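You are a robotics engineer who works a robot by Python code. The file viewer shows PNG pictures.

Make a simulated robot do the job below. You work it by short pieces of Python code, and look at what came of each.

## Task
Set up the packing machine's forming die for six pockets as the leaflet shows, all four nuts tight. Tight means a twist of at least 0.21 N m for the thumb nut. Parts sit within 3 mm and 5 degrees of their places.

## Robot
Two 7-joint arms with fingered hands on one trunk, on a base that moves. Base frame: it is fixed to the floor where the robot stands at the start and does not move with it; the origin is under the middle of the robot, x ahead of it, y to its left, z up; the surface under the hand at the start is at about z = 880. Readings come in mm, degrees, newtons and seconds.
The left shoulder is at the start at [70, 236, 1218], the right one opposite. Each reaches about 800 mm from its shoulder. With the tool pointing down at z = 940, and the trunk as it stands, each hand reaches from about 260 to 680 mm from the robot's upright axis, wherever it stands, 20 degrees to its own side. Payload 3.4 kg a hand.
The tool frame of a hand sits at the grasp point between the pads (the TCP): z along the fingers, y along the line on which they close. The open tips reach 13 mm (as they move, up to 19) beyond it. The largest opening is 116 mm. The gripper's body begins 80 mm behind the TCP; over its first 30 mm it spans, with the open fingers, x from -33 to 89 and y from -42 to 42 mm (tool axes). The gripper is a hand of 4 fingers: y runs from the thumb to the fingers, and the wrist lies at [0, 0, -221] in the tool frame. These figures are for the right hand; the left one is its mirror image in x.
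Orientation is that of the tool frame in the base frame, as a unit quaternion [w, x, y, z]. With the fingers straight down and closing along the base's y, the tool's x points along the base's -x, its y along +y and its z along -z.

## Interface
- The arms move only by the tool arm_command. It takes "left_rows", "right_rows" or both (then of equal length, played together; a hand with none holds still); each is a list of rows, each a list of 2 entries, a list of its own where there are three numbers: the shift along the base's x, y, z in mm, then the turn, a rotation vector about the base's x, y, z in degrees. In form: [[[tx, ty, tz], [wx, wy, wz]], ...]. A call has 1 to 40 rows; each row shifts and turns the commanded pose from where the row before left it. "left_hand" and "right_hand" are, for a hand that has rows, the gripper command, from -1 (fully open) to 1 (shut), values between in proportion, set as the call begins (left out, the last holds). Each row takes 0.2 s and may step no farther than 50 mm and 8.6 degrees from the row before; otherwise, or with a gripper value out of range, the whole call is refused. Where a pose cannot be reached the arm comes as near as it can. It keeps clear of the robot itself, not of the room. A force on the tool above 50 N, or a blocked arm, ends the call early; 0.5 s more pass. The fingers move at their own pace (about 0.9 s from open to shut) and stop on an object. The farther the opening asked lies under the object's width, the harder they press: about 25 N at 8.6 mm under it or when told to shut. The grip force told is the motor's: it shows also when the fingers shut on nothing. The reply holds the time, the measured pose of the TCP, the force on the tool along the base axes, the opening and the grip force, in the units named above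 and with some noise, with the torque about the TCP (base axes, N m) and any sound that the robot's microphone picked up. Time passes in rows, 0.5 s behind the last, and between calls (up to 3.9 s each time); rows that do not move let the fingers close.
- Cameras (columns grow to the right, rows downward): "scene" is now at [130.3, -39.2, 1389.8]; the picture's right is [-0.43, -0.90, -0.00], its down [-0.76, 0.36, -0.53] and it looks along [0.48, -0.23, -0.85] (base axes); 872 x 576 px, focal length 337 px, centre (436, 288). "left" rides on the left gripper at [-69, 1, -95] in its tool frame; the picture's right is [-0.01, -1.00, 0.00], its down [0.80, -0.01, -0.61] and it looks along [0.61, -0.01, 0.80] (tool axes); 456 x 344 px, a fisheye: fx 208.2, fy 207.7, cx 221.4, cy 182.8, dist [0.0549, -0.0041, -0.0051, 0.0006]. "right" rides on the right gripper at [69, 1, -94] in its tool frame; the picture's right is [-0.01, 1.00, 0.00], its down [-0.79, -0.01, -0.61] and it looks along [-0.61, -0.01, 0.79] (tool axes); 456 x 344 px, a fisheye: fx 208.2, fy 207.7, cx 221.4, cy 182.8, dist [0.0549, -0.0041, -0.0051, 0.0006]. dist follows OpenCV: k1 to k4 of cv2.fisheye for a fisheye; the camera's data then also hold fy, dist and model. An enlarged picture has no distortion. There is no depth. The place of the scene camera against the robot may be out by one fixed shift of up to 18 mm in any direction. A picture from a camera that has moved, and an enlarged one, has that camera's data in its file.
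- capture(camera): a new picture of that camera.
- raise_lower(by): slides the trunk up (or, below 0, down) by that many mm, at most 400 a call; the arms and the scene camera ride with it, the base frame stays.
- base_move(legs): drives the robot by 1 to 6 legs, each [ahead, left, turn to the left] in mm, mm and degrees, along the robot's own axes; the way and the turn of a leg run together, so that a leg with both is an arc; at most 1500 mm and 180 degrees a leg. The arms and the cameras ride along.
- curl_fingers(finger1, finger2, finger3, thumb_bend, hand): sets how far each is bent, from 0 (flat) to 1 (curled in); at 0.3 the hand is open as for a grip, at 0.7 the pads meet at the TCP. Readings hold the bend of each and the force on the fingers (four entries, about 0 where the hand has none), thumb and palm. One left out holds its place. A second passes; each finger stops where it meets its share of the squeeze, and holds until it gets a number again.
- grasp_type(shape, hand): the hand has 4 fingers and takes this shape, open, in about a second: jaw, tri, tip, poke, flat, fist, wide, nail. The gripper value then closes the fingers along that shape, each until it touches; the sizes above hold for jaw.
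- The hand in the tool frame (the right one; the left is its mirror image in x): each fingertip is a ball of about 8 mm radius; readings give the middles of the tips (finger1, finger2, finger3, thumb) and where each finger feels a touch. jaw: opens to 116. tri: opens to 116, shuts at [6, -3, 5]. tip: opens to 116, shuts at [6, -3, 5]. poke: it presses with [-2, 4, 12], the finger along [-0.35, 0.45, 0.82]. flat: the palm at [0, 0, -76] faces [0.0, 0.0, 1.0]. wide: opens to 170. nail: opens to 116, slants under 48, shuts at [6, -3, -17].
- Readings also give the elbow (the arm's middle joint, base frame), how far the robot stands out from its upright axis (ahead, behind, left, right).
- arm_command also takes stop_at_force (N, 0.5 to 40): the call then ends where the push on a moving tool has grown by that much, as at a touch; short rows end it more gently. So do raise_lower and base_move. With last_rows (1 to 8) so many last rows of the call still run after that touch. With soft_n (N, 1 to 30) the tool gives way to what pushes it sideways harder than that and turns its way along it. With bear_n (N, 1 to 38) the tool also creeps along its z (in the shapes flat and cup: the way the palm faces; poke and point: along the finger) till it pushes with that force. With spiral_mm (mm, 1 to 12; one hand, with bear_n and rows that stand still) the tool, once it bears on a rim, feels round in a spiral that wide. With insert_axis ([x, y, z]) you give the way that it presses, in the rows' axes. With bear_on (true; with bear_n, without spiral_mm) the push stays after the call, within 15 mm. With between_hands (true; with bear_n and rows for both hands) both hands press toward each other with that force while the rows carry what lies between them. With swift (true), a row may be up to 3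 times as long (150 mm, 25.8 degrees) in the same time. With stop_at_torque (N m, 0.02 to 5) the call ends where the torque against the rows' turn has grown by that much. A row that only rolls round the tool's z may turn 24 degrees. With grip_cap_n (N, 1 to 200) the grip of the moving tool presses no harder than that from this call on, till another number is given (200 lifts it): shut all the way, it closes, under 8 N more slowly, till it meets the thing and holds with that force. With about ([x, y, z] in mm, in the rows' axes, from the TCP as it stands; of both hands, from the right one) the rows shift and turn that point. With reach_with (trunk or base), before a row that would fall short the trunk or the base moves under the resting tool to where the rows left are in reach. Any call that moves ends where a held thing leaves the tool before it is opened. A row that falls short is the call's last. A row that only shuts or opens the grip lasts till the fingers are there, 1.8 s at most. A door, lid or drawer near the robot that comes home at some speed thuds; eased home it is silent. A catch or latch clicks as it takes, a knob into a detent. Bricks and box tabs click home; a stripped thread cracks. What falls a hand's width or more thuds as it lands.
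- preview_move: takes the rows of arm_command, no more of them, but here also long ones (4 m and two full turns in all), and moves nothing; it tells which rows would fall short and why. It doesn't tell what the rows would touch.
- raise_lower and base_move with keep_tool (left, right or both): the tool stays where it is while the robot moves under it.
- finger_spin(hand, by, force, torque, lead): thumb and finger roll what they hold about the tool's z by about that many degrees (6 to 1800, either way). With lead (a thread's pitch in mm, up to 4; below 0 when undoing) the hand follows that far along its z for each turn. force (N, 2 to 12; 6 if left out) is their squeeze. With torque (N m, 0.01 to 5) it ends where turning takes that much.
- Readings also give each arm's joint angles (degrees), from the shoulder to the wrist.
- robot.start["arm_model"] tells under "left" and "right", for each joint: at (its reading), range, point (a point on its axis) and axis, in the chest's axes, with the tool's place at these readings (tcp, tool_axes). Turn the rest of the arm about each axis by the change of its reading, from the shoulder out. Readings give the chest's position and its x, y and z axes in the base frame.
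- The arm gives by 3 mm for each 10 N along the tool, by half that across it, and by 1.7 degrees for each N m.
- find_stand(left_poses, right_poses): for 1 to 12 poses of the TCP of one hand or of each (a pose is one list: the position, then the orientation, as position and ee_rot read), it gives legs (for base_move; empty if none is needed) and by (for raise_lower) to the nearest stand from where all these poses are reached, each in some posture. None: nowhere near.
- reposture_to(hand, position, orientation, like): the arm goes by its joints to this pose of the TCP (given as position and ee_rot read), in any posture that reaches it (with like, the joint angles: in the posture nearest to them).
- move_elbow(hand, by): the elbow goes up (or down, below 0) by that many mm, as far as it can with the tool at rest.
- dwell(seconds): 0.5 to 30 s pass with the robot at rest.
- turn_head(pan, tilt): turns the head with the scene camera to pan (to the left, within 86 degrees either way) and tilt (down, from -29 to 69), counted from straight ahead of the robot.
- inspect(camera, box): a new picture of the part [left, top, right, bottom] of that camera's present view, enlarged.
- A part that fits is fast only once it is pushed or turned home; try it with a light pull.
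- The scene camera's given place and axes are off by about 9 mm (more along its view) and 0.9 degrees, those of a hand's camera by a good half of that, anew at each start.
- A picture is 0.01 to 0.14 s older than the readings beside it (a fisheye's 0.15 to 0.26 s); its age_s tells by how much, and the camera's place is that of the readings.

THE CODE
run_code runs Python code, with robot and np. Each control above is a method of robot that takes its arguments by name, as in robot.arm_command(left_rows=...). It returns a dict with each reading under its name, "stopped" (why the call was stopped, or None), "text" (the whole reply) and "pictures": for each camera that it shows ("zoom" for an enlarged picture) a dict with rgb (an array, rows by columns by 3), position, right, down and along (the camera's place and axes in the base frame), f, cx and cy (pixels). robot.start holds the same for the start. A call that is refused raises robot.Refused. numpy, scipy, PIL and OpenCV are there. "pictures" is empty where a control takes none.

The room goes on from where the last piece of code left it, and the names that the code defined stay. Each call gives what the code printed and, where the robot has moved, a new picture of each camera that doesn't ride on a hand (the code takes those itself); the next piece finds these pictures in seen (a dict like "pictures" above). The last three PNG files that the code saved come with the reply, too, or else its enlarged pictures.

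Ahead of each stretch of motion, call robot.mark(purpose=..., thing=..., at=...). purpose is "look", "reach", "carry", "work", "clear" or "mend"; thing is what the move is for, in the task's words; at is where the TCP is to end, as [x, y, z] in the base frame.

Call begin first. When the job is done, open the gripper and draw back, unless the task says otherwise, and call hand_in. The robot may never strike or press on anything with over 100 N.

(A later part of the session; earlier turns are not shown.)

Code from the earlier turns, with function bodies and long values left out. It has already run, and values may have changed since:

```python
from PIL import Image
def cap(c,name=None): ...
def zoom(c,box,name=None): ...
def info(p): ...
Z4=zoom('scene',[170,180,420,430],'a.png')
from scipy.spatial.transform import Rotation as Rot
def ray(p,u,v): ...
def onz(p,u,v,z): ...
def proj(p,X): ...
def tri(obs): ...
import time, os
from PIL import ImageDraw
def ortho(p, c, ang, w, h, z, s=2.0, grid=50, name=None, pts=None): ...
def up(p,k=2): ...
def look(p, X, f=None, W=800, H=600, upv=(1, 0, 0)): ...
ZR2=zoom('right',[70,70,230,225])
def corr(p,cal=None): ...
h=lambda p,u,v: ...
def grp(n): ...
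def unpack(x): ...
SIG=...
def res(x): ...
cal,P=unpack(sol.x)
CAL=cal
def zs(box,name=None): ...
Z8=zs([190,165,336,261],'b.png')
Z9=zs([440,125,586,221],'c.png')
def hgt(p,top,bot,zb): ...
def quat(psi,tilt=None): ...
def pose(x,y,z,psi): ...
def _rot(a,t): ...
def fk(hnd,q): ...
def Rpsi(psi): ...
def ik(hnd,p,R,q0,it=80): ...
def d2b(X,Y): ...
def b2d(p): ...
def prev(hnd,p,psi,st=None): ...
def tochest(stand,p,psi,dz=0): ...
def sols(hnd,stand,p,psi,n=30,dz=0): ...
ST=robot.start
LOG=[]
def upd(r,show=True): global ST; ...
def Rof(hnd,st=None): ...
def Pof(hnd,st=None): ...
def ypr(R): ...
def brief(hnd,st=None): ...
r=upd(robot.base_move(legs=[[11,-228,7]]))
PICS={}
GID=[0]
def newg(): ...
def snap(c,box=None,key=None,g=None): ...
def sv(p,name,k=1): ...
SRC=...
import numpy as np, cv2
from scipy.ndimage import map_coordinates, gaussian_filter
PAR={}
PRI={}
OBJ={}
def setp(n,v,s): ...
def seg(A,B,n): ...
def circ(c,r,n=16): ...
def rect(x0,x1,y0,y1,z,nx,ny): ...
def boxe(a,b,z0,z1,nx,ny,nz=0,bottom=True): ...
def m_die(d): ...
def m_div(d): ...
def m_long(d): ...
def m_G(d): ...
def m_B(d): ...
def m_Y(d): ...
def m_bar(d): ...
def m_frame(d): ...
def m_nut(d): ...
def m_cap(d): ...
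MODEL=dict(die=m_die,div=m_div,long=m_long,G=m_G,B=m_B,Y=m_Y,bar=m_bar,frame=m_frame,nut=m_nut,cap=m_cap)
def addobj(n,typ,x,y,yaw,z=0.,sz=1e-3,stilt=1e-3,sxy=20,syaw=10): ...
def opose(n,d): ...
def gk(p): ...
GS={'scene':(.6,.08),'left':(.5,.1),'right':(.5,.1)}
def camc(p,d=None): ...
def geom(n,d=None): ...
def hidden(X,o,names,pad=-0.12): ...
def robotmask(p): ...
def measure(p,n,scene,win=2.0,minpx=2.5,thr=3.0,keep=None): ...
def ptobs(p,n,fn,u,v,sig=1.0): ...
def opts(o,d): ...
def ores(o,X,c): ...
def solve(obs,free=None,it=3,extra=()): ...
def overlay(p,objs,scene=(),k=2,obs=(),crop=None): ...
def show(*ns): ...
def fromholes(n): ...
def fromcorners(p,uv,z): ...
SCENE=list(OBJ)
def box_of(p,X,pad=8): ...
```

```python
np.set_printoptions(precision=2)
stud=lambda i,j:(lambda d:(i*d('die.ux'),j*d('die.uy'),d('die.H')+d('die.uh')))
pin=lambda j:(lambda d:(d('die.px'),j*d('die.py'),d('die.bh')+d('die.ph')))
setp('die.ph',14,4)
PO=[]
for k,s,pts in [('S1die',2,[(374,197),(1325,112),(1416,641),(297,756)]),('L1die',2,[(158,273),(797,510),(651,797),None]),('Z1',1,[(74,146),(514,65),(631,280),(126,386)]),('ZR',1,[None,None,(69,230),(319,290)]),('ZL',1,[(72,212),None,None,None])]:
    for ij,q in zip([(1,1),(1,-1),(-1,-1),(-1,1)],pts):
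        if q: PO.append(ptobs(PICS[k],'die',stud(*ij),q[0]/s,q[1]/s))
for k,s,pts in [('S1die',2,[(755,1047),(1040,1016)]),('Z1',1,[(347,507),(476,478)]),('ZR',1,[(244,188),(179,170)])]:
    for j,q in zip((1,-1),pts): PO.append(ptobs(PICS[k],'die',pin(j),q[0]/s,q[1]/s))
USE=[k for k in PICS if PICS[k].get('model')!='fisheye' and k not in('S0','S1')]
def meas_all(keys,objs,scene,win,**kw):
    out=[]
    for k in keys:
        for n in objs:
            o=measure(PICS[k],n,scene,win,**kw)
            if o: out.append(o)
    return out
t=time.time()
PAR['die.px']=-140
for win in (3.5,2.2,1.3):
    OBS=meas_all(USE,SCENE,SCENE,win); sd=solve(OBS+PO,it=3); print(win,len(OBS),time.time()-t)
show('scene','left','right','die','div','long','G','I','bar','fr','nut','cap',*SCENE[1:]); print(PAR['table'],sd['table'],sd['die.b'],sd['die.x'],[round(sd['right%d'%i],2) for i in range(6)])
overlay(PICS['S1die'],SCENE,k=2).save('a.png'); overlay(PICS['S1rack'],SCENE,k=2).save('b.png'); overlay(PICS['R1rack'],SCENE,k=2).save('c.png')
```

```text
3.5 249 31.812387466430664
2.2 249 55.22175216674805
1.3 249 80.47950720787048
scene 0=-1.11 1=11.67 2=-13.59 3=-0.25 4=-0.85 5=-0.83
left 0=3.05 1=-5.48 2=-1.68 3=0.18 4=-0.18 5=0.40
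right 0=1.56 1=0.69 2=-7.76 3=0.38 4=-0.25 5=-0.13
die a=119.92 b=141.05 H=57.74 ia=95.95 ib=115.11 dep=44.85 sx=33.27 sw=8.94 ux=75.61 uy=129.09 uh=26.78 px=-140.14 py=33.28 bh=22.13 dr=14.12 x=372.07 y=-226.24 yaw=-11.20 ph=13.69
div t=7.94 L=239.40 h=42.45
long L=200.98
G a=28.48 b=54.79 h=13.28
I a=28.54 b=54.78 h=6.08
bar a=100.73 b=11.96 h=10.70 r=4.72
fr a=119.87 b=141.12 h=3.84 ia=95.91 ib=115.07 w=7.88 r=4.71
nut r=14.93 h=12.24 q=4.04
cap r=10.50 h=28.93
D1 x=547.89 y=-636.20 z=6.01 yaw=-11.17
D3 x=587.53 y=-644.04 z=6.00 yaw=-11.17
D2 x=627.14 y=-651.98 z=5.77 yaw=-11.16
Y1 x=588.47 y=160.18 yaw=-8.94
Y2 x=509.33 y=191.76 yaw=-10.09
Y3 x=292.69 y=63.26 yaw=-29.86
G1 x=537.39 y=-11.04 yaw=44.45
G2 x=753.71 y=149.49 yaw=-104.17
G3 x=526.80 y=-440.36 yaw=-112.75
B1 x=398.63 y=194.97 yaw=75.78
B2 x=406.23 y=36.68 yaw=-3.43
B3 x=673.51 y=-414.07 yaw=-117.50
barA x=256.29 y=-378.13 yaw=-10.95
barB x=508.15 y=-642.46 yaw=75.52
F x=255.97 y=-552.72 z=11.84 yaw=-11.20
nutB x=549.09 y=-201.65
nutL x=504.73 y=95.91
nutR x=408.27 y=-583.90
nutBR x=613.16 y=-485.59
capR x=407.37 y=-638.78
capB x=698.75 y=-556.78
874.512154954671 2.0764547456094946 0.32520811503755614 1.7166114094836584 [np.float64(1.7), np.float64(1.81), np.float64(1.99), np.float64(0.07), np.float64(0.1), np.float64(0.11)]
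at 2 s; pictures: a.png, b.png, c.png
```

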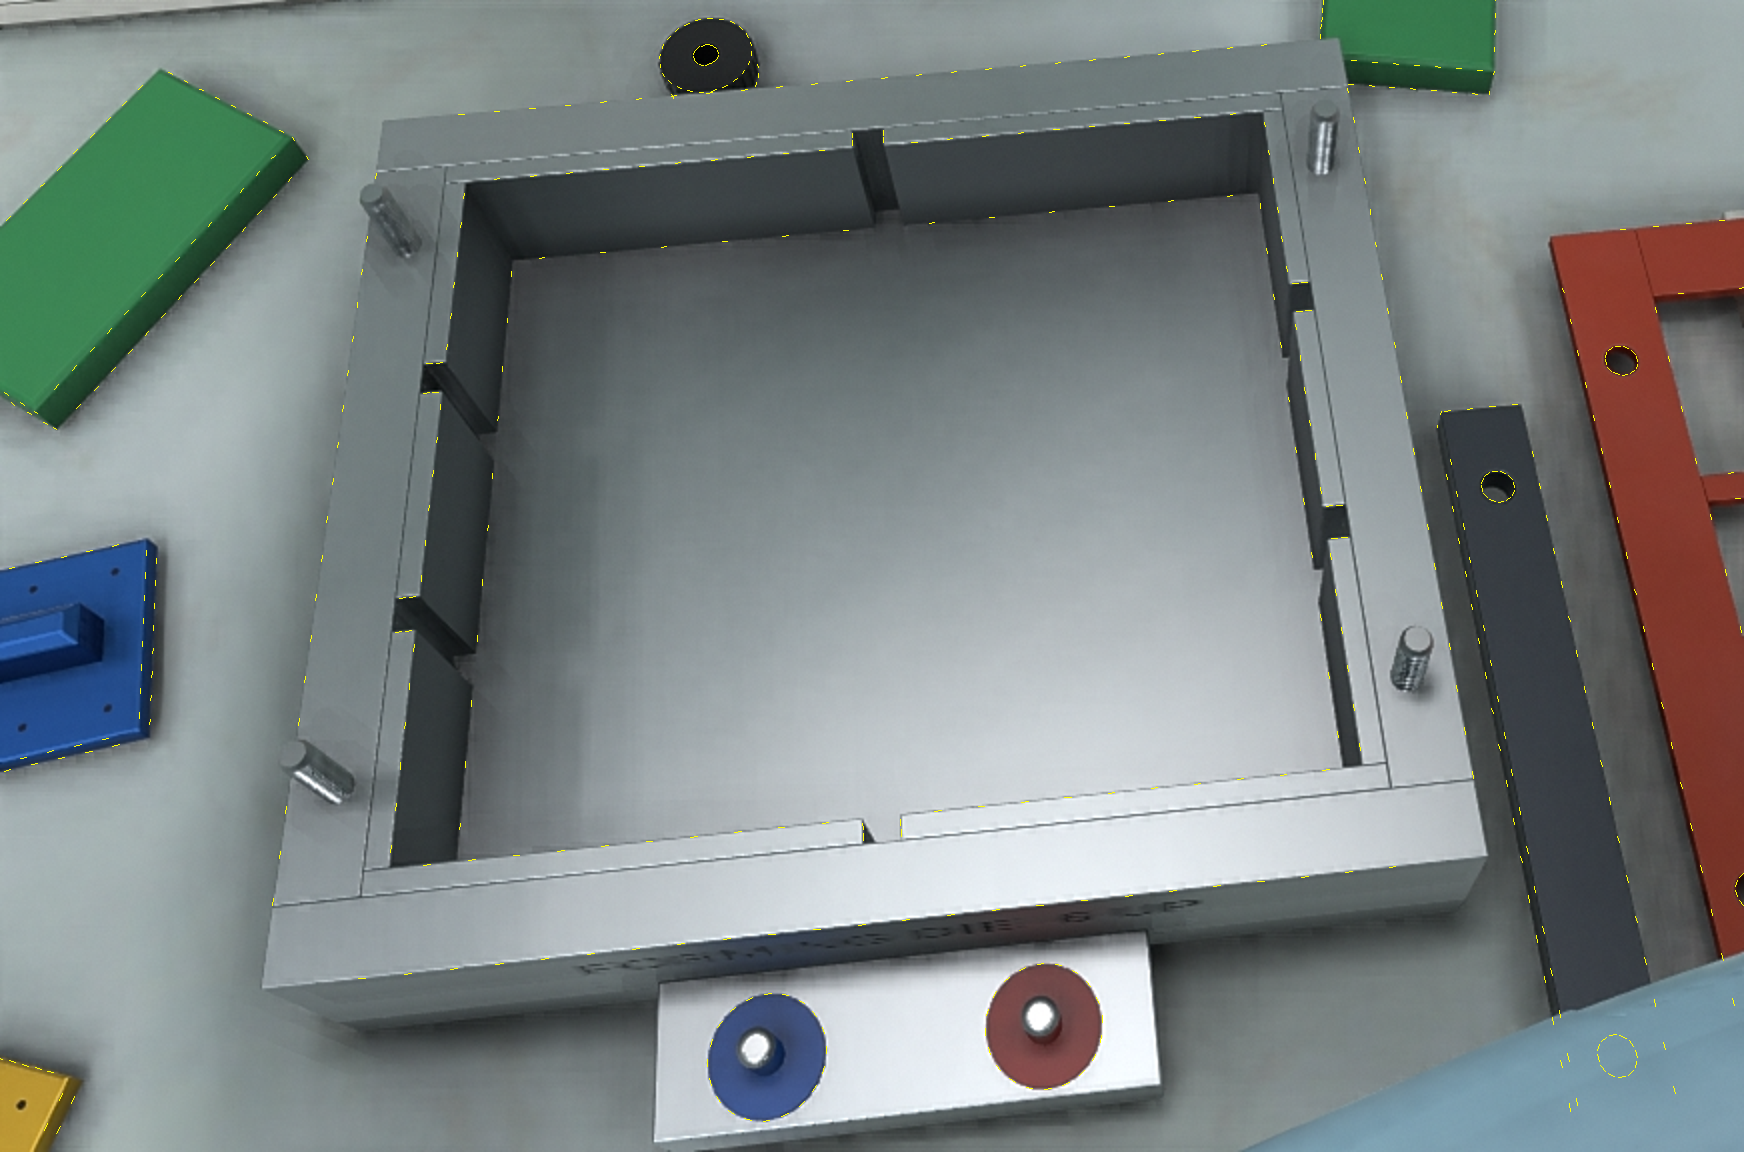

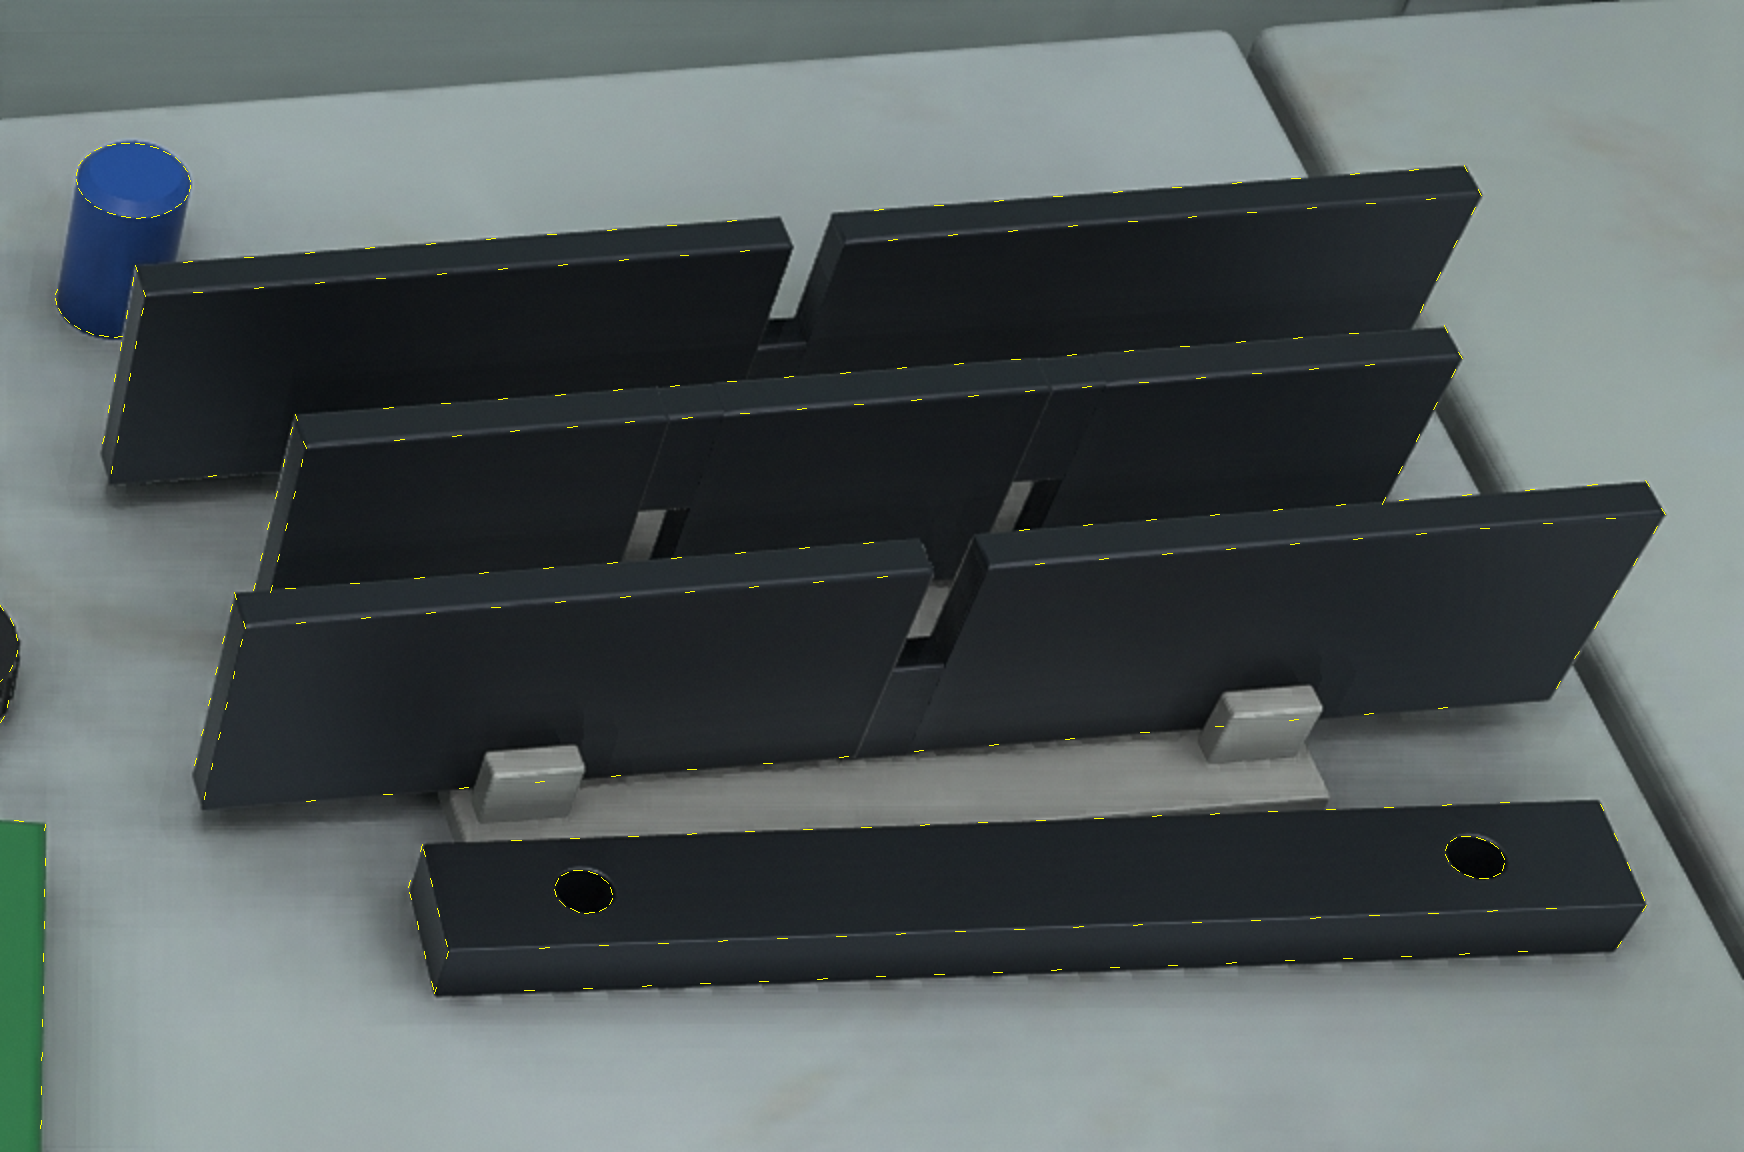

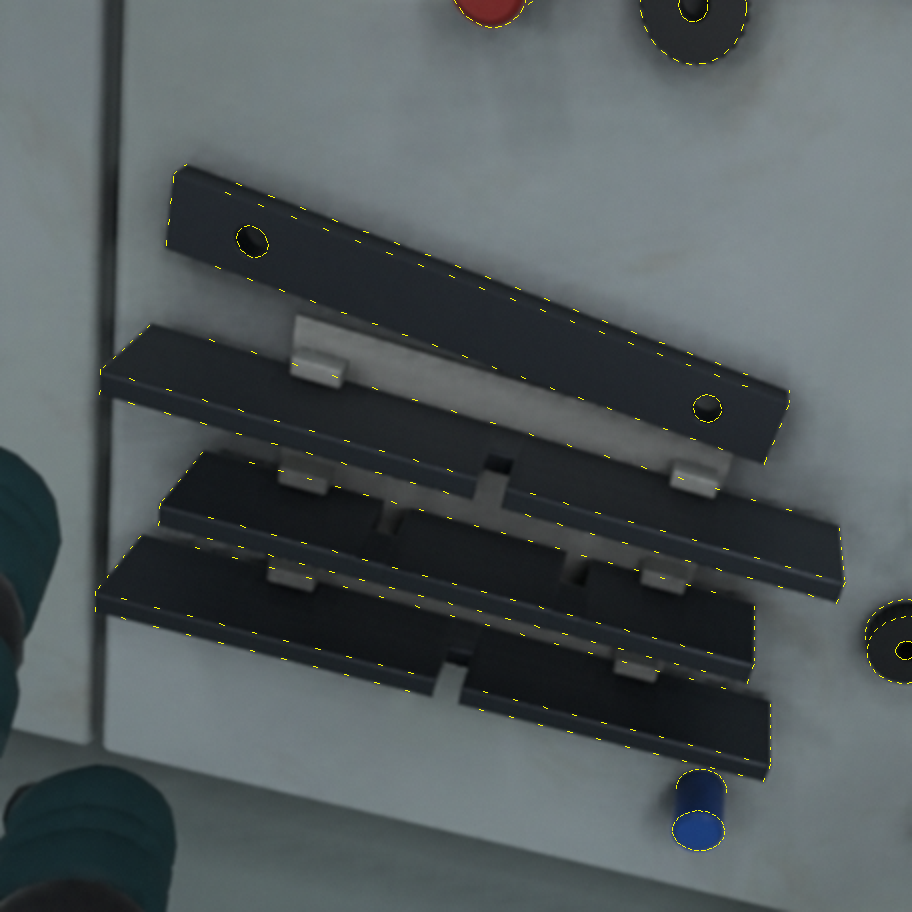

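```python
for c in ('left','right'):
    for i,s in enumerate([3.5,3.5,6,.35,.35,.35]): PRI[c+str(i)]=(0,s)
for i,s in enumerate([10,10,12,.6,.6,.6]): PRI['scene'+str(i)]=(0,s)
PRI['table']=(880,10)
SRC2=r'''
def Rof_psi(psi,tilt=(0,0)): return Rot.from_rotvec(np.radians([tilt[0],tilt[1],0]))*Rot.from_matrix(Rpsi(psi))
def mkrows(hnd,wps,v=42,w=7.5,blend=40,n=None,vend=None,st=None,acc=18):
    # wps: (x,y,z,psi[,tx,ty]) ; psi is taken as written, unwrapped against PSI[hnd]
    p0=Pof(hnd,st); ps,t0=ypr(Rof(hnd,st)); ps+=360*round((PSI[hnd]-ps)/360)
    W=[np.r_[p0,ps,t0]]+[np.r_[q,np.zeros(6-len(q))].astype(float) for q in wps]
    k=np.array([1,1,1,v/w,v/w,v/w]); dense=[W[0]]
    for i in range(1,len(W)-1):
        a,b,c=W[i-1],W[i],W[i+1]; la=np.linalg.norm((b-a)*k); lc=np.linalg.norm((c-b)*k); bl=blend[i-1] if np.ndim(blend) else blend
        A=b+(a-b)*min(.5,bl/max(la,1e-6)); B=b+(c-b)*min(.5,bl/max(lc,1e-6))
        for t in np.linspace(0,1,12): dense.append((1-t)**2*A+2*t*(1-t)*b+t*t*B)
    dense.append(W[-1]); D=np.array(dense); dd=np.diff(D,axis=0)
    s=np.r_[0,np.cumsum(np.maximum(np.linalg.norm(dd[:,:3],axis=1),np.linalg.norm(dd[:,3:],axis=1)*v/w)+1e-9)]; Lt=s[-1]
    def prof(m):
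        i=np.arange(m); return np.minimum(np.minimum((i+1)*acc,(vend or acc*.6)+(m-1-i)*acc*.7),v)
    m=1
    while prof(m).sum()<Lt: m+=1
    if n: m=max(m,n)
    ss=np.r_[0,np.cumsum(prof(m))]; ss=ss*Lt/ss[-1]; Q=np.stack([np.interp(ss,s,D[:,j]) for j in range(6)],1)
    Rs=[Rof_psi(q[3],q[4:]) for q in Q]
    return [[(Q[i+1,:3]-Q[i,:3]).tolist(),np.degrees((Rs[i+1]*Rs[i].inv()).as_rotvec()).tolist()] for i in range(m)]
Z0=[[0,0,0],[0,0,0]]
def gv(wd): return float(np.clip(1-2*wd/116,-1,1))
def go(hnd,wps,width=None,grip=None,check=True,still=0,v=42,w=7.5,blend=40,vend=None,acc=18,**kw):
    rows=mkrows(hnd,wps,v,w,blend,vend=vend,acc=acc)+[Z0]*still
    if check:
        t=robot.preview_move(**{hnd+'_rows':rows})['text']
        if 'every row is in reach' not in t: print('NOT RUN:',t[:500]); raise RuntimeError('preview')
    if width is not None: kw[hnd+'_hand']=gv(width)
    if grip is not None: kw[hnd+'_hand']=grip
    r=upd(robot.arm_command(**{hnd+'_rows':rows},**kw)); PSI[hnd]=wps[-1][3]; brief(hnd); sounds(r); return r
def cmd(hnd,rows,width=None,grip=None,**kw):
    if width is not None: kw[hnd+'_hand']=gv(width)
    if grip is not None: kw[hnd+'_hand']=grip
    r=upd(robot.arm_command(**{hnd+'_rows':rows},**kw)); brief(hnd); sounds(r); return r
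def sounds(r):
    for l in r['text'].split('\n'):
        if not any(l.startswith(s) for s in ('clock','left_','right_','trunk travel','robot x','stands out','chest ','head pan')): print('   >>',l)
def pv(hnd,wps,**kw): print(robot.preview_move(**{hnd+'_rows':mkrows(hnd,wps,**kw)})['text'].split('\n')[0][:400])
'''
exec(SRC2); open('movelib.py','w').write(SRC2)
PSI={'left':7,'right':7}
pv('left',[(537,-11,1030,134.5)])
print(len(mkrows('left',[(537,-11,1030,134.5)])))
np.set_printoptions(precision=0)
ST1=(24.5,-230.2,7.2)
for nm,p,psi in [('G1',(537,-11,1030),134.5),('pk',(383,-168,940),79),('pkR',(360,-284,900),79),('Y1',(588,160,895),81),('Y3',(293,63,895),60),('B1',(399,195,895),166),('B2',(406,37,895),87)]:
    print(nm)
    for mg,q,e in [s for s in sols('left',ST1,p,psi,40) if s[1][2]<0 and s[1][5]>0][:3]: print('  ',round(mg),q,e)
np.set_printoptions(precision=2)
```

```text
every row is in reach
20
G1
   32 [ 107.   31. -108.   82.  -75.   83.   85.] [307. 358.  62.]
   30 [ 104.   32. -104.   82.  -78.   85.   86.] [308. 360.  52.]
   26 [ 115.   28. -121.   82.  -65.   76.   82.] [303. 346.  93.]
pk
   32 [  92.   22. -103.  112.  -92.   78.   72.] [332. 314.   4.]
   31 [ 86.  23. -96. 112. -97.  84.  72.] [329. 318. -23.]
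   20 [ 119.   10. -127.  112.  -70.   53.   68.] [315. 263. 117.]
pkR
   23 [  69.   -0.  -90.   96. -111.   92.   77.] [ 322.  209. -100.]
   19 [  64.   -0.  -86.   96. -115.   96.   76.] [ 315.  209. -117.]
   19 [  93.   -4. -110.   96.  -89.   70.   81.] [338. 191.   5.]
Y1
   36 [ 80.  33. -91.  48. -92.  79.  -1.] [308. 365. -45.]
   32 [  90.   31. -115.   48.  -73.   71.   -3.] [314. 358. -14.]
   24 [  93.   30. -123.   48.  -66.   69.   -4.] [317. 354.  -4.]
Y3
   4 [ 105.   78. -130.  140. -108.   72.   27.] [148. 501.   2.]
   4 [  65.   81.  -89.  140. -111.   78.   24.] [133. 503. -31.]
   4 [  50.   80.  -74.  140. -112.   80.   23.] [129. 503. -41.]
B1
   37 [ 81.  77. -99. 107. -97.  74.  99.] [154. 499. -18.]
   23 [ 103.   75. -124.  107.  -93.   69.  100.] [162. 496.   6.]
   17 [  15.   60.  -18.  107. -118.   98.   92.] [ 132.  471. -131.]
B2
   28 [  65.   58.  -80.  116. -107.   85.   47.] [221. 456. -68.]
   28 [  83.   58. -102.  116. -101.   76.   49.] [234. 456. -26.]
   28 [  68.   59.  -84.  116. -106.   83.   48.] [223. 457. -60.]
at 2 s; pictures: scene
```

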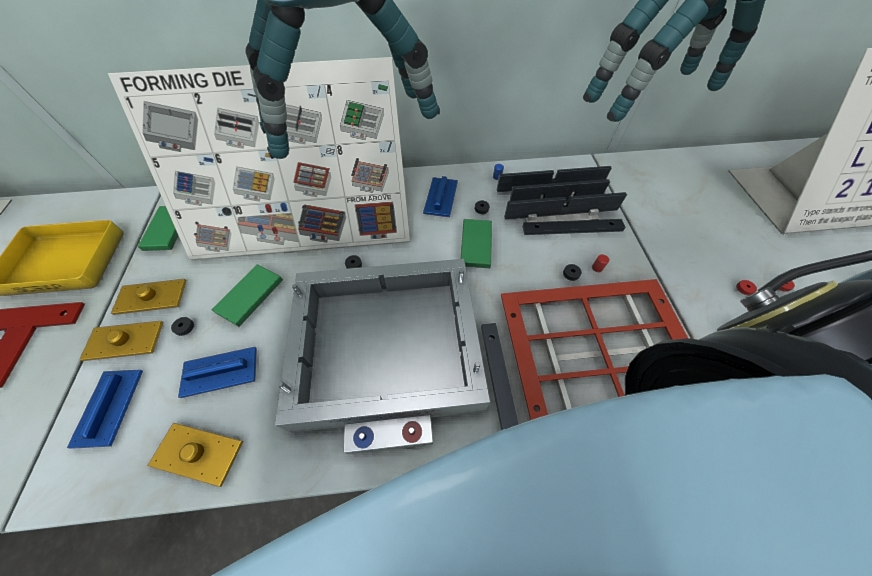

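```python
for a,b in [((200,57),(108,73)),((459,29),(391,58)),((268,238),(191,259)),((471,204),(410,242))]:
    X,e=tri([(camc(PICS['S0']),*a),(camc(PICS['S1']),*b)]); print('leaflet',X,b2d(X),e)
robot.mark(purpose='reach',thing='first green spacer',at=[537,-11,1030])
go('left',[(537,-11,1030,134.5)],width=80)
print(ST['left_fingertips'])
robot.mark(purpose='reach',thing='first cross divider',at=[548,-636,1010])
r=upd(robot.reposture_to(hand='right',position=[548,-636,1010],orientation=quat(-101.2),like=[85,70,-92,85,90,-82,28])); PSI['right']=-101.2; brief('right'); sounds(r); print(r['chest position'])
```

```text
leaflet [ 800.     66.99 1141.31] [365.74 369.36] [np.float64(0.366492245388144), np.float64(0.3664922453884574)]
leaflet [ 721.63 -345.66 1138.84] [367.55 -50.66] [np.float64(0.09234046564623309), np.float64(0.09234046564602802)]
leaflet [659.61  98.37 873.85] [221.94 373.38] [np.float64(0.30973067923617625), np.float64(0.30973067923607545)]
leaflet [ 575.   -317.75  872.89] [218.28 -51.24] [np.float64(0.5364115892579097), np.float64(0.5364115892578593)]
left t=7.4 stop=None p=[ 535.    -6.6 1030.3] psi=134.5 tilt=[0.19 0.17] F=[-0.7, 0.4, -0.7] T=[-0.01, 0.03, -0.02] w=80.3 g=0.0
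   q=[112.6, 30.2, -116.1, 83.3, -68.8, 79.1, 83.8] elbow=[282.1, 161.5, 1303.0] ff=[0.0, 0.1, 0.0, 0.0, 0.0, 0.1]
   >> left joints allow a turn about the tool's z of: [250.0, -100.0]
[[-19.0, 48.5, 5.5], [19.7, 47.9, 5.1], [19.3, -48.4, 5.4], [-18.1, -48.8, 6.0]]
right t=10.4 stop=None p=[ 548.5 -636.7 1008.4] psi=-101.3 tilt=[ 0.32 -0.03] F=[-0.8, 0.7, -0.2] T=[0.01, -0.02, 0.03] w=116.1 g=0.0
   q=[79.1, 76.5, -75.4, 86.5, 87.4, -93.6, 28.1] elbow=[245.3, -694.3, 1212.8] ff=[0.0, 0.1, 0.1, 0.0, 0.0, 0.0]
[28.1, -226.1, 1223.2]
at 10 s; pictures: scene
```

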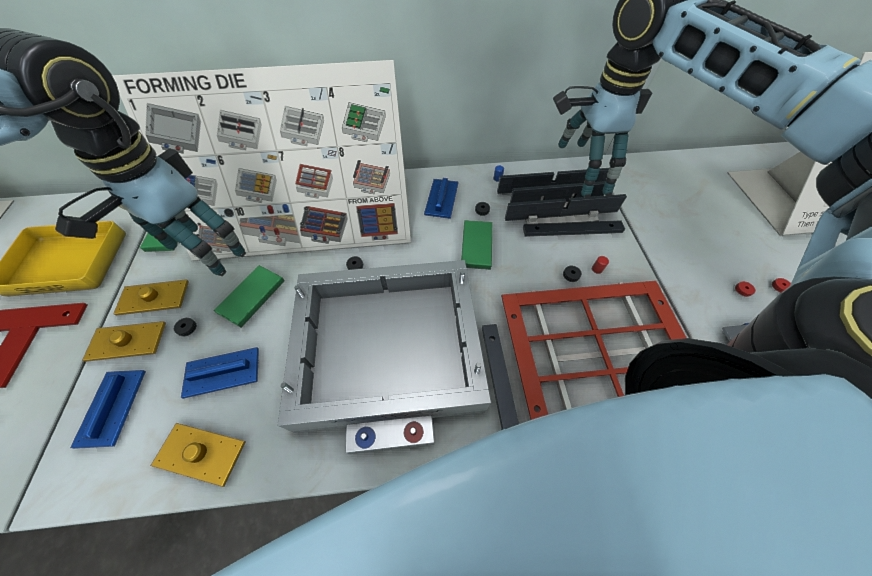

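```python
print(ST['text'])
snap('scene',None,'S2'); snap('left',None,'L2'); snap('right',None,'R2')
Image.fromarray(np.hstack([np.array(overlay(PICS['L2'],SCENE)),np.array(overlay(PICS['R2'],SCENE))])).save('a.png')
sv(snap('scene',[530,60,690,230]),'b.png'); sv(snap('scene',[50,120,290,300]),'c.png')
```

```text
clock: 10.4
left_position: [535.1, -7.0, 1030.1]
left_ee_rot: [-0.002, 0.922, -0.387, -0.004]
left_contact_force: [-0.6, 0.0, -1.0]
left_wrist_torque: [-0.01, -0.04, 0.01]
left_width: 80.3
left_gripper_force: 0.0
left_shape: jaw
left_bend: [0.43, 0.43, 0.43, 0.43]
left_finger forces: [0.0, 0.1, 0.1, 0.1, 0.0, 0.0]
left_fingertips: [[-19.0, 48.5, 5.5], [19.7, 47.9, 5.1], [19.3, -48.4, 5.4], [-18.1, -48.8, 6.0]]
left_joint angles: [112.5, 30.0, -117.0, 83.6, -68.6, 78.1, 83.9]
left_elbow: [283.8, 160.3, 1305.7]
right_position: [548.5, -636.7, 1008.4]
right_ee_rot: [-0.002, 0.773, 0.634, 0.002]
right_contact_force: [-0.8, 0.7, -0.2]
right_wrist_torque: [0.01, -0.02, 0.03]
right_width: 116.1
right_gripper_force: 0.0
right_shape: jaw
right_bend: [0.3, 0.3, 0.3, 0.3]
right_finger forces: [0.0, 0.1, 0.1, 0.0, 0.0, 0.0]
right_fingertips: [[18.6, 65.3, 5.3], [-19.5, 66.2, 4.8], [-18.8, -65.1, 5.2], [19.1, -66.6, 5.3]]
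right_joint angles: [79.1, 76.5, -75.4, 86.5, 87.4, -93.6, 28.1]
right_elbow: [245.3, -694.3, 1212.8]
trunk travel left (down, up): [-735.0, 205.0]
robot x, y, heading: [24.5, -230.2, 6.9]
stands out: [605.0, 263.0, 426.0, 555.0]
chest position: [28.1, -226.1, 1223.2]
chest axes: [[0.9921, 0.1257, -0.0029], [-0.1257, 0.9921, 0.001], [0.003, -0.0007, 1.0]]
head pan, tilt: [-25.4, 57.7]
at 10 s; pictures: a.png, b.png, c.png
```

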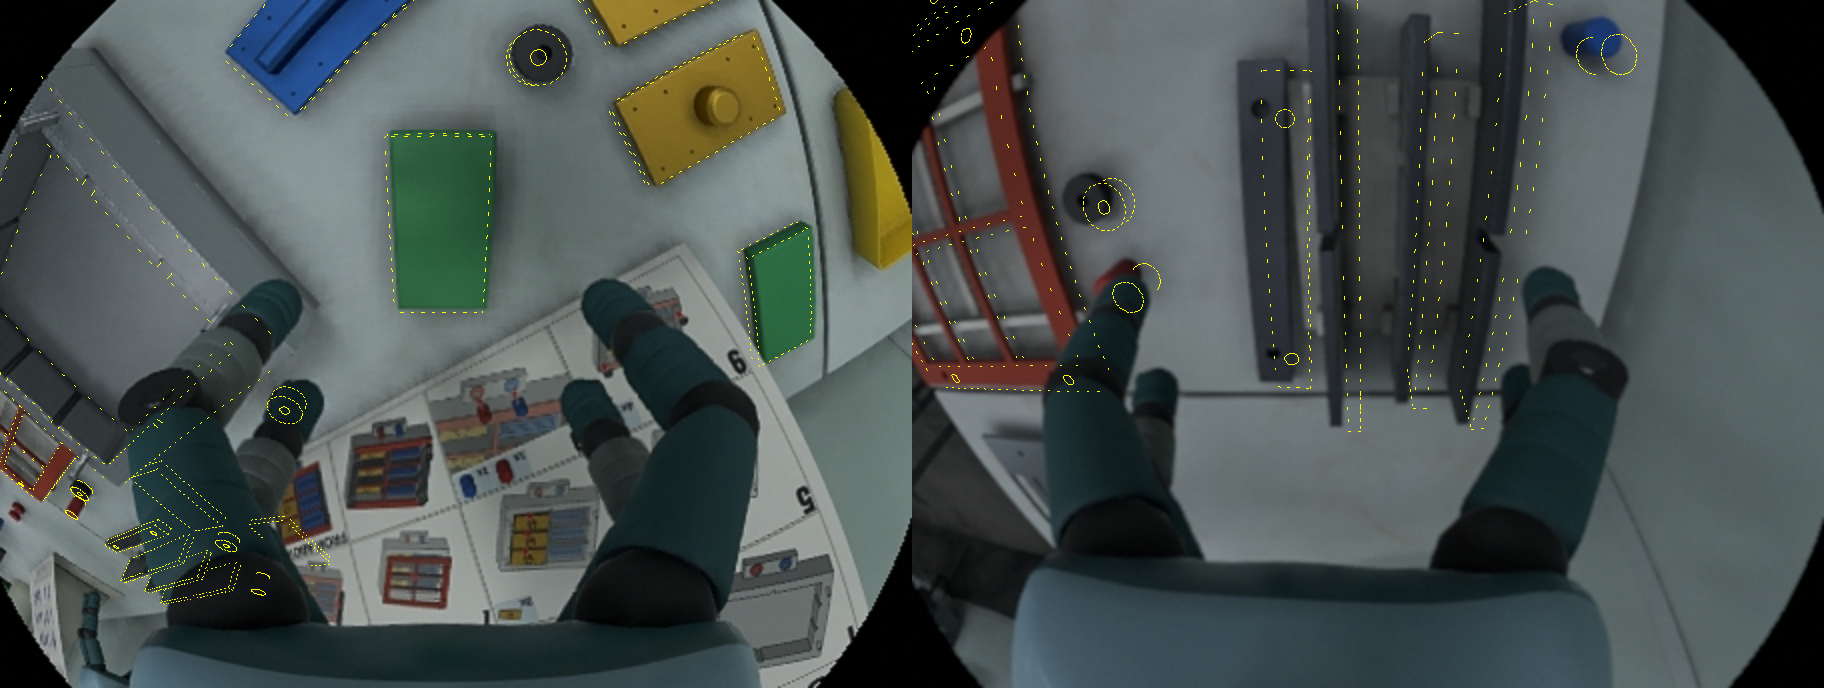

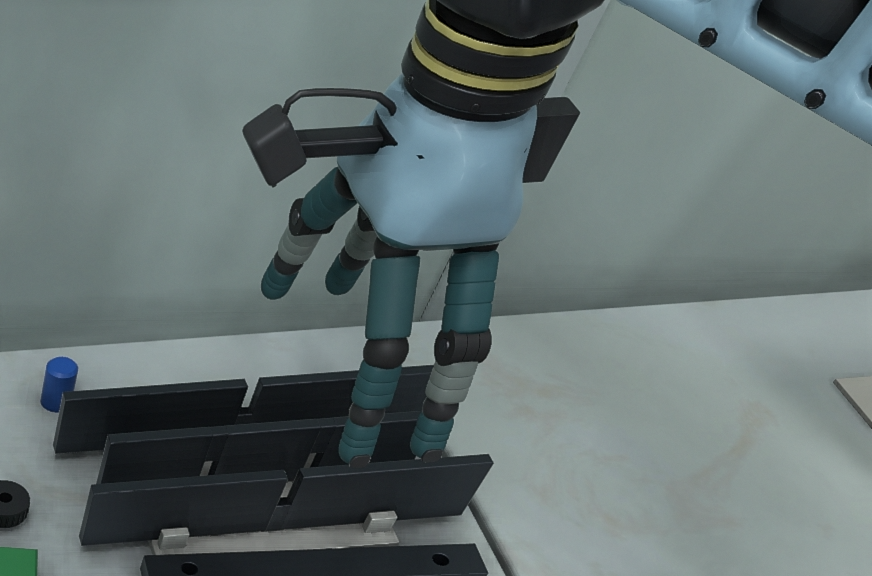

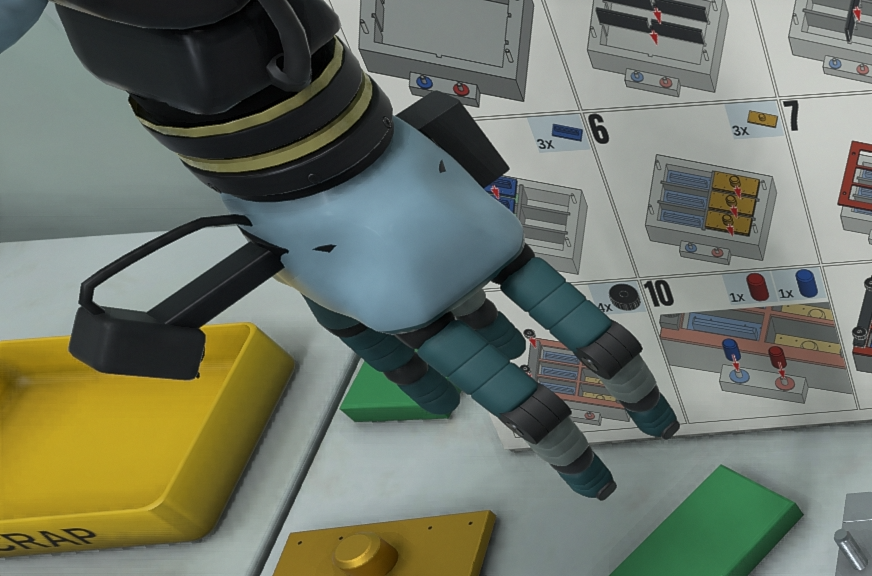

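```python
p=PICS['R2']
tmp=[ptobs(p,'nutR',lambda d:(0,0,d('nut.h')),(1083-912)/2,200/2,.3),ptobs(p,'barB',lambda d:(d('die.ux'),0,d('bar.h')),(1260-912)/2,108/2,.3),ptobs(p,'barB',lambda d:(-d('die.ux'),0,d('bar.h')),(1273-912)/2,353/2,.3),ptobs(p,'capB',lambda d:(0,0,d('cap.h')),(1603-912)/2,37/2,.3)]
for o in tmp: o['sig']=np.full(2,3.0); o['w']=np.full(2,6.0)
sd=solve(OBS+PO+tmp,it=4); show('scene','left','right','die')
new=[]
for c,k,boxes in (('right','R2',[[150,0,310,120],[150,100,310,220],[60,60,160,160],[310,0,380,60]]),('left','L2',[[170,50,270,170],[100,0,300,70],[290,0,420,110],[355,95,425,190],[0,40,150,220]])):
    for i,b in enumerate(boxes): snap(c,b,k+'_%d'%i); new.append(k+'_%d'%i)
for win in (3,1.5):
    O2=meas_all(new+['R2','L2'],SCENE,SCENE,win); sd=solve(OBS+PO+O2,it=3)
show('scene','left','right','die','div','long','G','I','D1','D2','D3','G1'); print(PAR['table'],sd['table'],sd['die.b'],sd['die.x'],[round(sd['right%d'%i],2) for i in range(6)])
for k in PAR:
    if k.startswith('g:') and k.endswith('0'): print(k,np.array([PAR[k[:-1]+str(i)] for i in range(6)]))
Image.fromarray(np.hstack([np.array(overlay(PICS['R2_0'],SCENE)),np.array(overlay(PICS['R2_1'],SCENE))])).save('a.png')
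Image.fromarray(np.hstack([np.array(overlay(PICS['L2'],SCENE)),np.array(overlay(PICS['R2'],SCENE))])).save('b.png')
```

```text
scene 0=-8.62 1=12.60 2=-14.57 3=-0.25 4=-0.71 5=-0.61
left 0=-2.73 1=-5.57 2=-2.48 3=0.19 4=-0.34 5=0.61
right 0=9.57 1=0.86 2=-8.30 3=0.39 4=-0.38 5=0.08
die a=119.46 b=140.50 H=57.52 ia=95.58 ib=114.67 dep=44.68 sx=33.14 sw=8.91 ux=75.33 uy=128.60 uh=26.68 px=-139.60 py=33.15 bh=22.05 dr=14.06 x=372.31 y=-219.55 yaw=-11.46 ph=13.64
scene 0=-8.15 1=12.70 2=-14.80 3=-0.26 4=-0.74 5=-0.66
left 0=-2.85 1=-5.12 2=-2.41 3=0.23 4=-0.27 5=0.59
right 0=9.38 1=0.57 2=-8.07 3=0.38 4=-0.37 5=0.07
die a=119.46 b=140.51 H=57.65 ia=95.56 ib=114.66 dep=44.63 sx=33.14 sw=8.92 ux=75.32 uy=128.60 uh=26.67 px=-139.60 py=33.16 bh=22.14 dr=14.06 x=372.02 y=-219.63 yaw=-11.40 ph=13.64
div t=7.89 L=238.48 h=42.29
long L=200.15
G a=28.36 b=54.59 h=13.33
I a=28.46 b=54.59 h=6.07
D1 x=545.72 y=-628.62 z=6.08 yaw=-11.37
D2 x=624.61 y=-644.58 z=5.86 yaw=-11.37
D3 x=585.13 y=-636.50 z=6.12 yaw=-11.39
G1 x=537.50 y=-5.84 yaw=44.21
876.8285035221272 2.9904513922115914 0.12241791524927097 0.28004983492506796 [np.float64(0.35), np.float64(1.83), np.float64(2.39), np.float64(0.06), np.float64(0.06), np.float64(0.07)]
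g:scene:159.6,-249.7,1389.70 [-0.07 -0.48  0.36  0.   -0.   -0.  ]
g:left:506.1,-241.3,1326.10 [-0.58  0.35 -0.63 -0.11 -0.01 -0.01]
g:right:355.2,-571.2,1308.40 [ 1.1   0.08 -0.19  0.01 -0.04  0.  ]
g:scene:130.3,-39.2,1389.80 [ 0.04  0.52 -0.4  -0.01 -0.01 -0.01]
g:left:474.2,-74.1,1327.40 [ 0.61 -0.68  0.75  0.04 -0.09 -0.01]
g:right:283.4,-381.3,1307.70 [-1.01  0.58 -0.81  0.03  0.01 -0.08]
g:left:486.4,40.0,1125.10 [-0.09  0.23 -0.14  0.09  0.07  0.07]
g:right:563.1,-568.8,1104.50 [ 0.1  -0.65  0.94 -0.01  0.    0.08]
at 10 s; pictures: a.png, b.png
```

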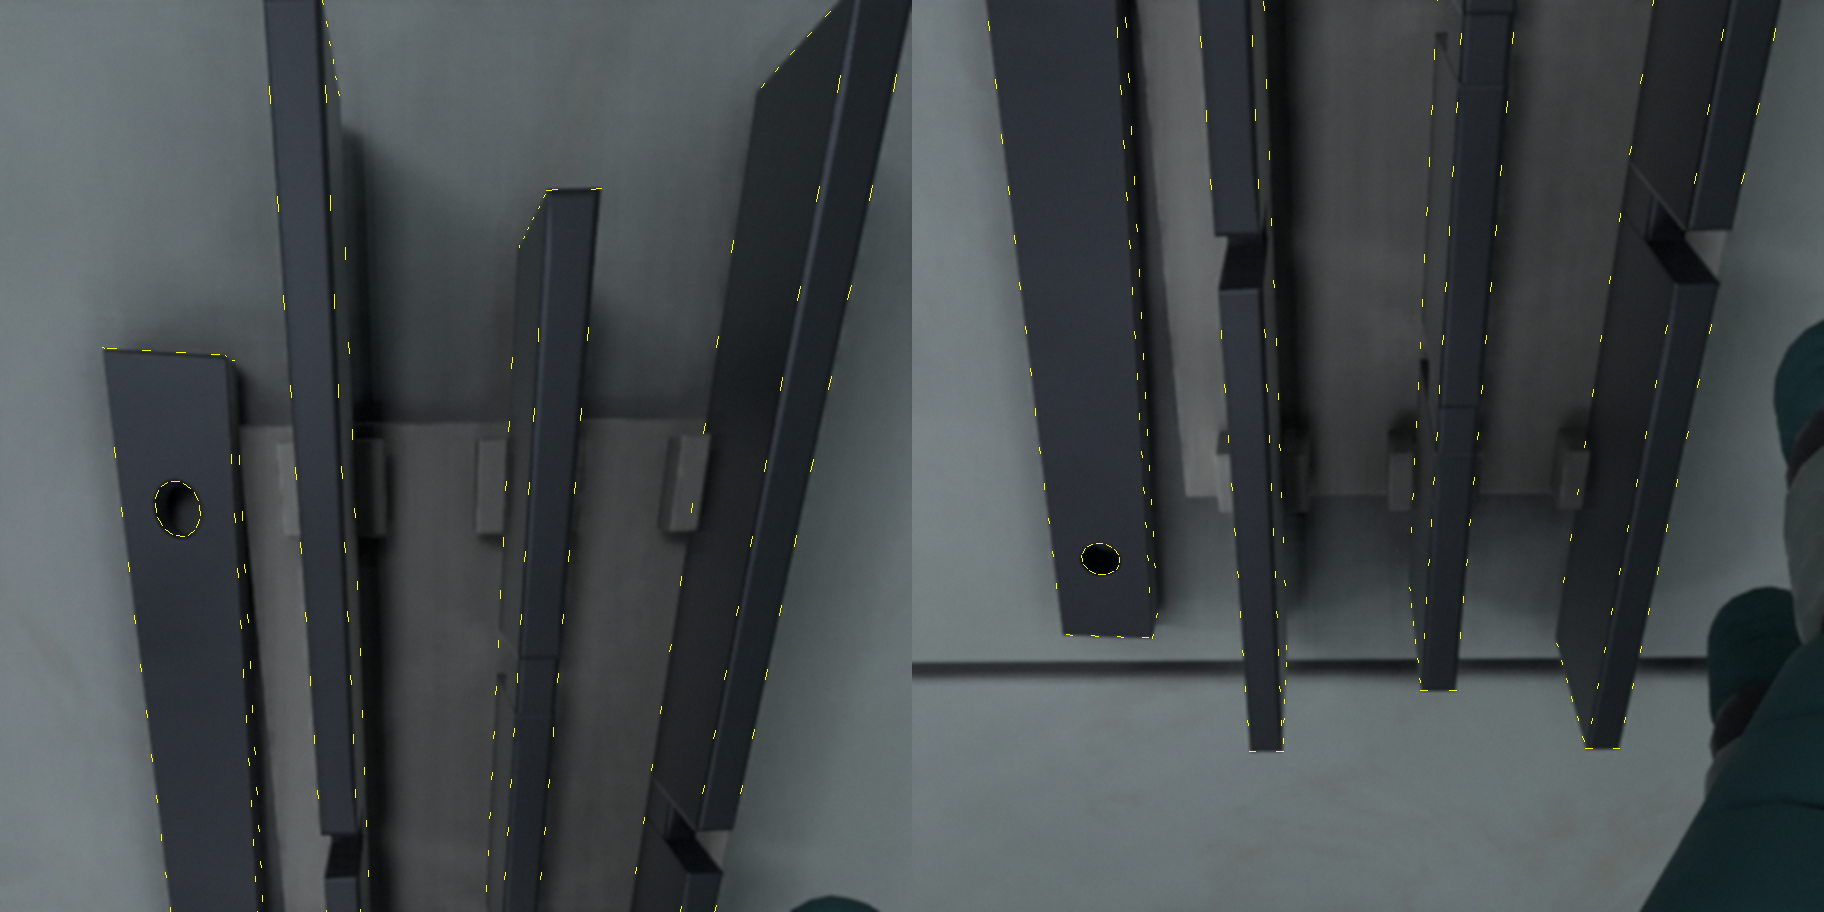

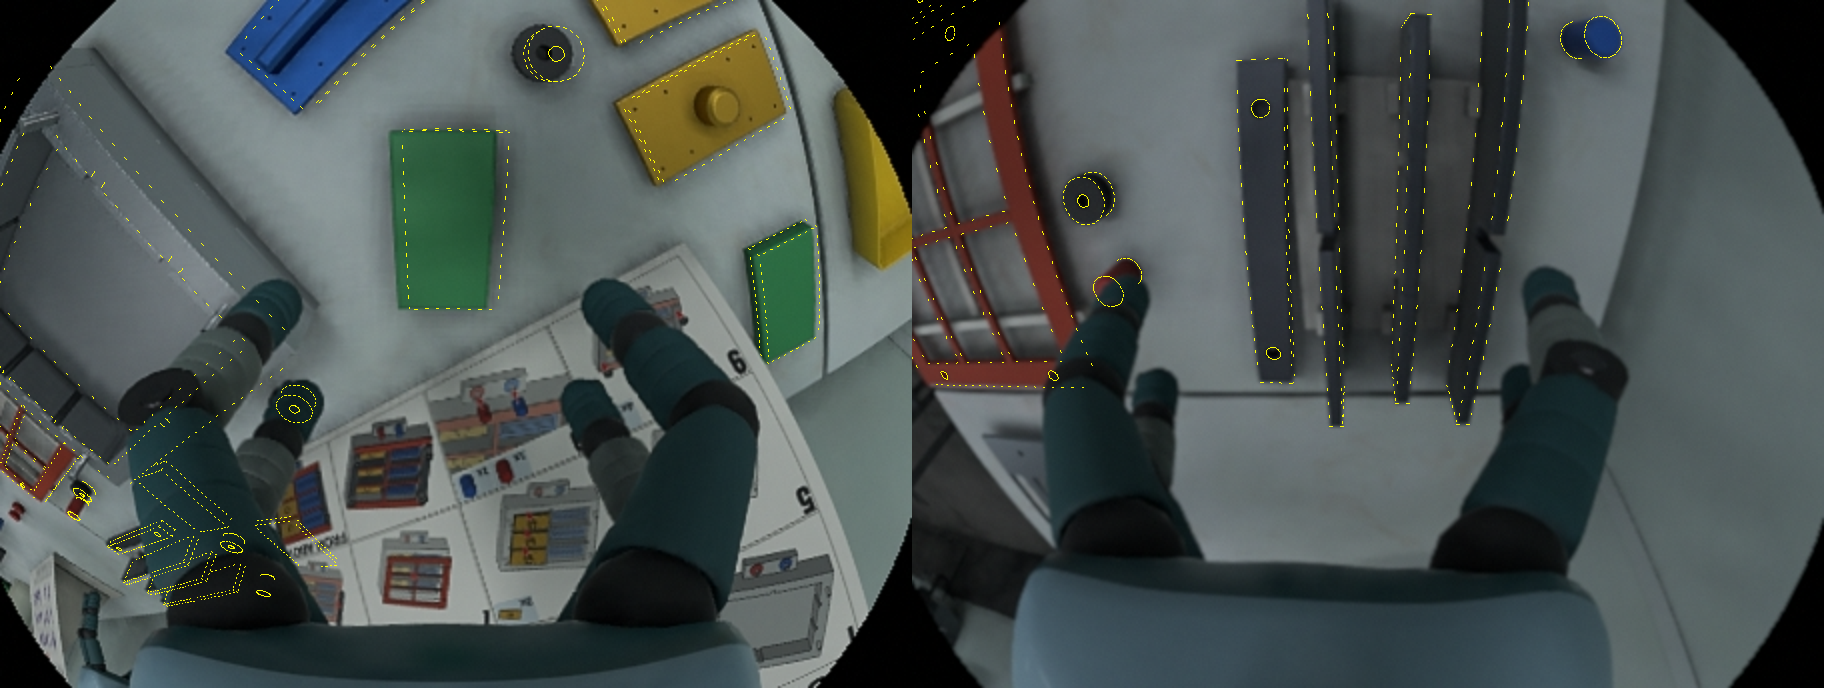

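```python
def reprior(pos,rot,cams=('left','right')):
    for k in PRI:
        if k.startswith('g:') and k.split(':')[1] in cams: PRI[k]=(0,pos if int(k[-1])<3 else rot)
    for c in cams: GS[c]=(pos,rot)
def groups():
    for k in PAR:
        if k.startswith('g:') and k.endswith('0') and k[:-1]+'5' in PAR: print(k[:-1],np.array([PAR[k[:-1]+str(i)] for i in range(6)]))
reprior(1.0,.15)
p=PICS['L2']
tmp2=[ptobs(p,'nutL',lambda d:(0,0,d('nut.h')),544/2,52/2)]+[ptobs(p,'G1',(lambda i,j:lambda d:(i*d('G.a'),j*d('G.b'),d('G.h')))(i,j),u/2,v/2) for (i,j),(u,v) in zip([(-1,1),(1,1),(1,-1),(-1,-1)],[(390,131),(496,131),(487,309),(399,309)])]
print([proj(camc(p),opts(o,PAR.get))[0]*2 for o in tmp2])
for o in tmp2: o['sig']=np.full(2,3.0); o['w']=np.full(2,6.0)
O2r=[o for o in O2 if o['p']['cam']=='right']
sd=solve(OBS+PO+O2r+tmp2,it=4)
for win in (2.5,1.3):
    O2=meas_all(new+['R2','L2'],SCENE,SCENE,win); sd=solve(OBS+PO+O2,it=3)
show('scene','left','right','die','div','long','G','I','D1','D2','D3','G1'); print(PAR['table'],sd['table'],sd['die.b'],sd['die.x'],[round(sd['right%d'%i],2) for i in range(6)]); groups()
Image.fromarray(np.hstack([np.array(overlay(PICS['L2'],SCENE)),np.array(overlay(PICS['R2'],SCENE))])).save('b.png')
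a=snap('right',[50,120,350,230],'R2tips'); b=snap('left',[110,120,340,230],'L2tips')
def drawtips(p,hnd,k=2,r=8,st=None):
    st=st or ST; im=up(p,k); d=ImageDraw.Draw(im); c=camc(p)
    for t in np.array(st[hnd+'_fingertips']):
        X=Pof(hnd,st)+Rof(hnd,st).apply(t); a=X-c['position']; a/=np.linalg.norm(a); e1=np.cross(a,[0,0,1]); e1/=np.linalg.norm(e1); e2=np.cross(a,e1); an=np.linspace(0,2*np.pi,40)[:,None]
        d.line([tuple(q) for q in proj(c,X+r*(np.cos(an)*e1+np.sin(an)*e2))*k],fill=(255,255,0))
    return np.array(im)
Image.fromarray(np.hstack([drawtips(b,'left'),drawtips(a,'right')])).save('a.png')
```

```text
[array([556.58,  53.91]), array([402.25, 131.39]), array([509.36, 132.53]), array([497.55, 309.23]), array([409.06, 309.06])]
scene 0=-5.20 1=11.46 2=-12.55 3=-0.24 4=-0.77 5=-0.70
left 0=0.34 1=-4.64 2=-1.08 3=0.13 4=-0.26 5=0.48
right 0=7.84 1=0.77 2=-7.48 3=0.35 4=-0.32 5=0.03
die a=118.83 b=139.78 H=57.20 ia=95.07 ib=114.07 dep=44.52 sx=32.97 sw=8.91 ux=74.92 uy=127.91 uh=26.55 px=-138.90 py=32.94 bh=22.27 dr=13.98 x=371.84 y=-222.54 yaw=-11.34 ph=13.36
div t=7.84 L=237.18 h=42.04
long L=199.06
G a=28.23 b=54.28 h=13.18
I a=28.25 b=54.25 h=6.13
D1 x=544.95 y=-629.16 z=6.04 yaw=-11.32
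D2 x=623.39 y=-644.94 z=5.86 yaw=-11.31
D3 x=584.14 y=-636.95 z=6.10 yaw=-11.33
G1 x=536.19 y=-9.76 yaw=44.28
878.6214253374803 3.0354185771335884 0.210144826971861 0.5262515120314345 [np.float64(0.66), np.float64(1.88), np.float64(2.45), np.float64(0.09), np.float64(0.1), np.float64(0.11)]
g:scene:159.6,-249.7,1389.7 [-0.45 -0.16  0.09  0.   -0.01 -0.  ]
g:left:506.1,-241.3,1326.1 [-1.21  0.46 -0.59 -0.01  0.01  0.06]
g:right:355.2,-571.2,1308.4 [ 1.55 -0.39 -0.18  0.04 -0.06 -0.01]
g:scene:130.3,-39.2,1389.8 [ 0.44  0.21 -0.12 -0.01 -0.01 -0.01]
g:left:474.2,-74.1,1327.4 [ 1.03 -0.84  0.65  0.15 -0.07  0.06]
g:right:283.4,-381.3,1307.7 [-1.66  0.36 -0.59  0.05 -0.01 -0.08]
g:left:486.4,40.0,1125.1 [ 0.21 -0.   -0.09 -0.12  0.01 -0.03]
g:right:563.1,-568.8,1104.5 [ 0.75  0.1   0.57 -0.03  0.01  0.09]
at 10 s; pictures: b.png, a.png
```

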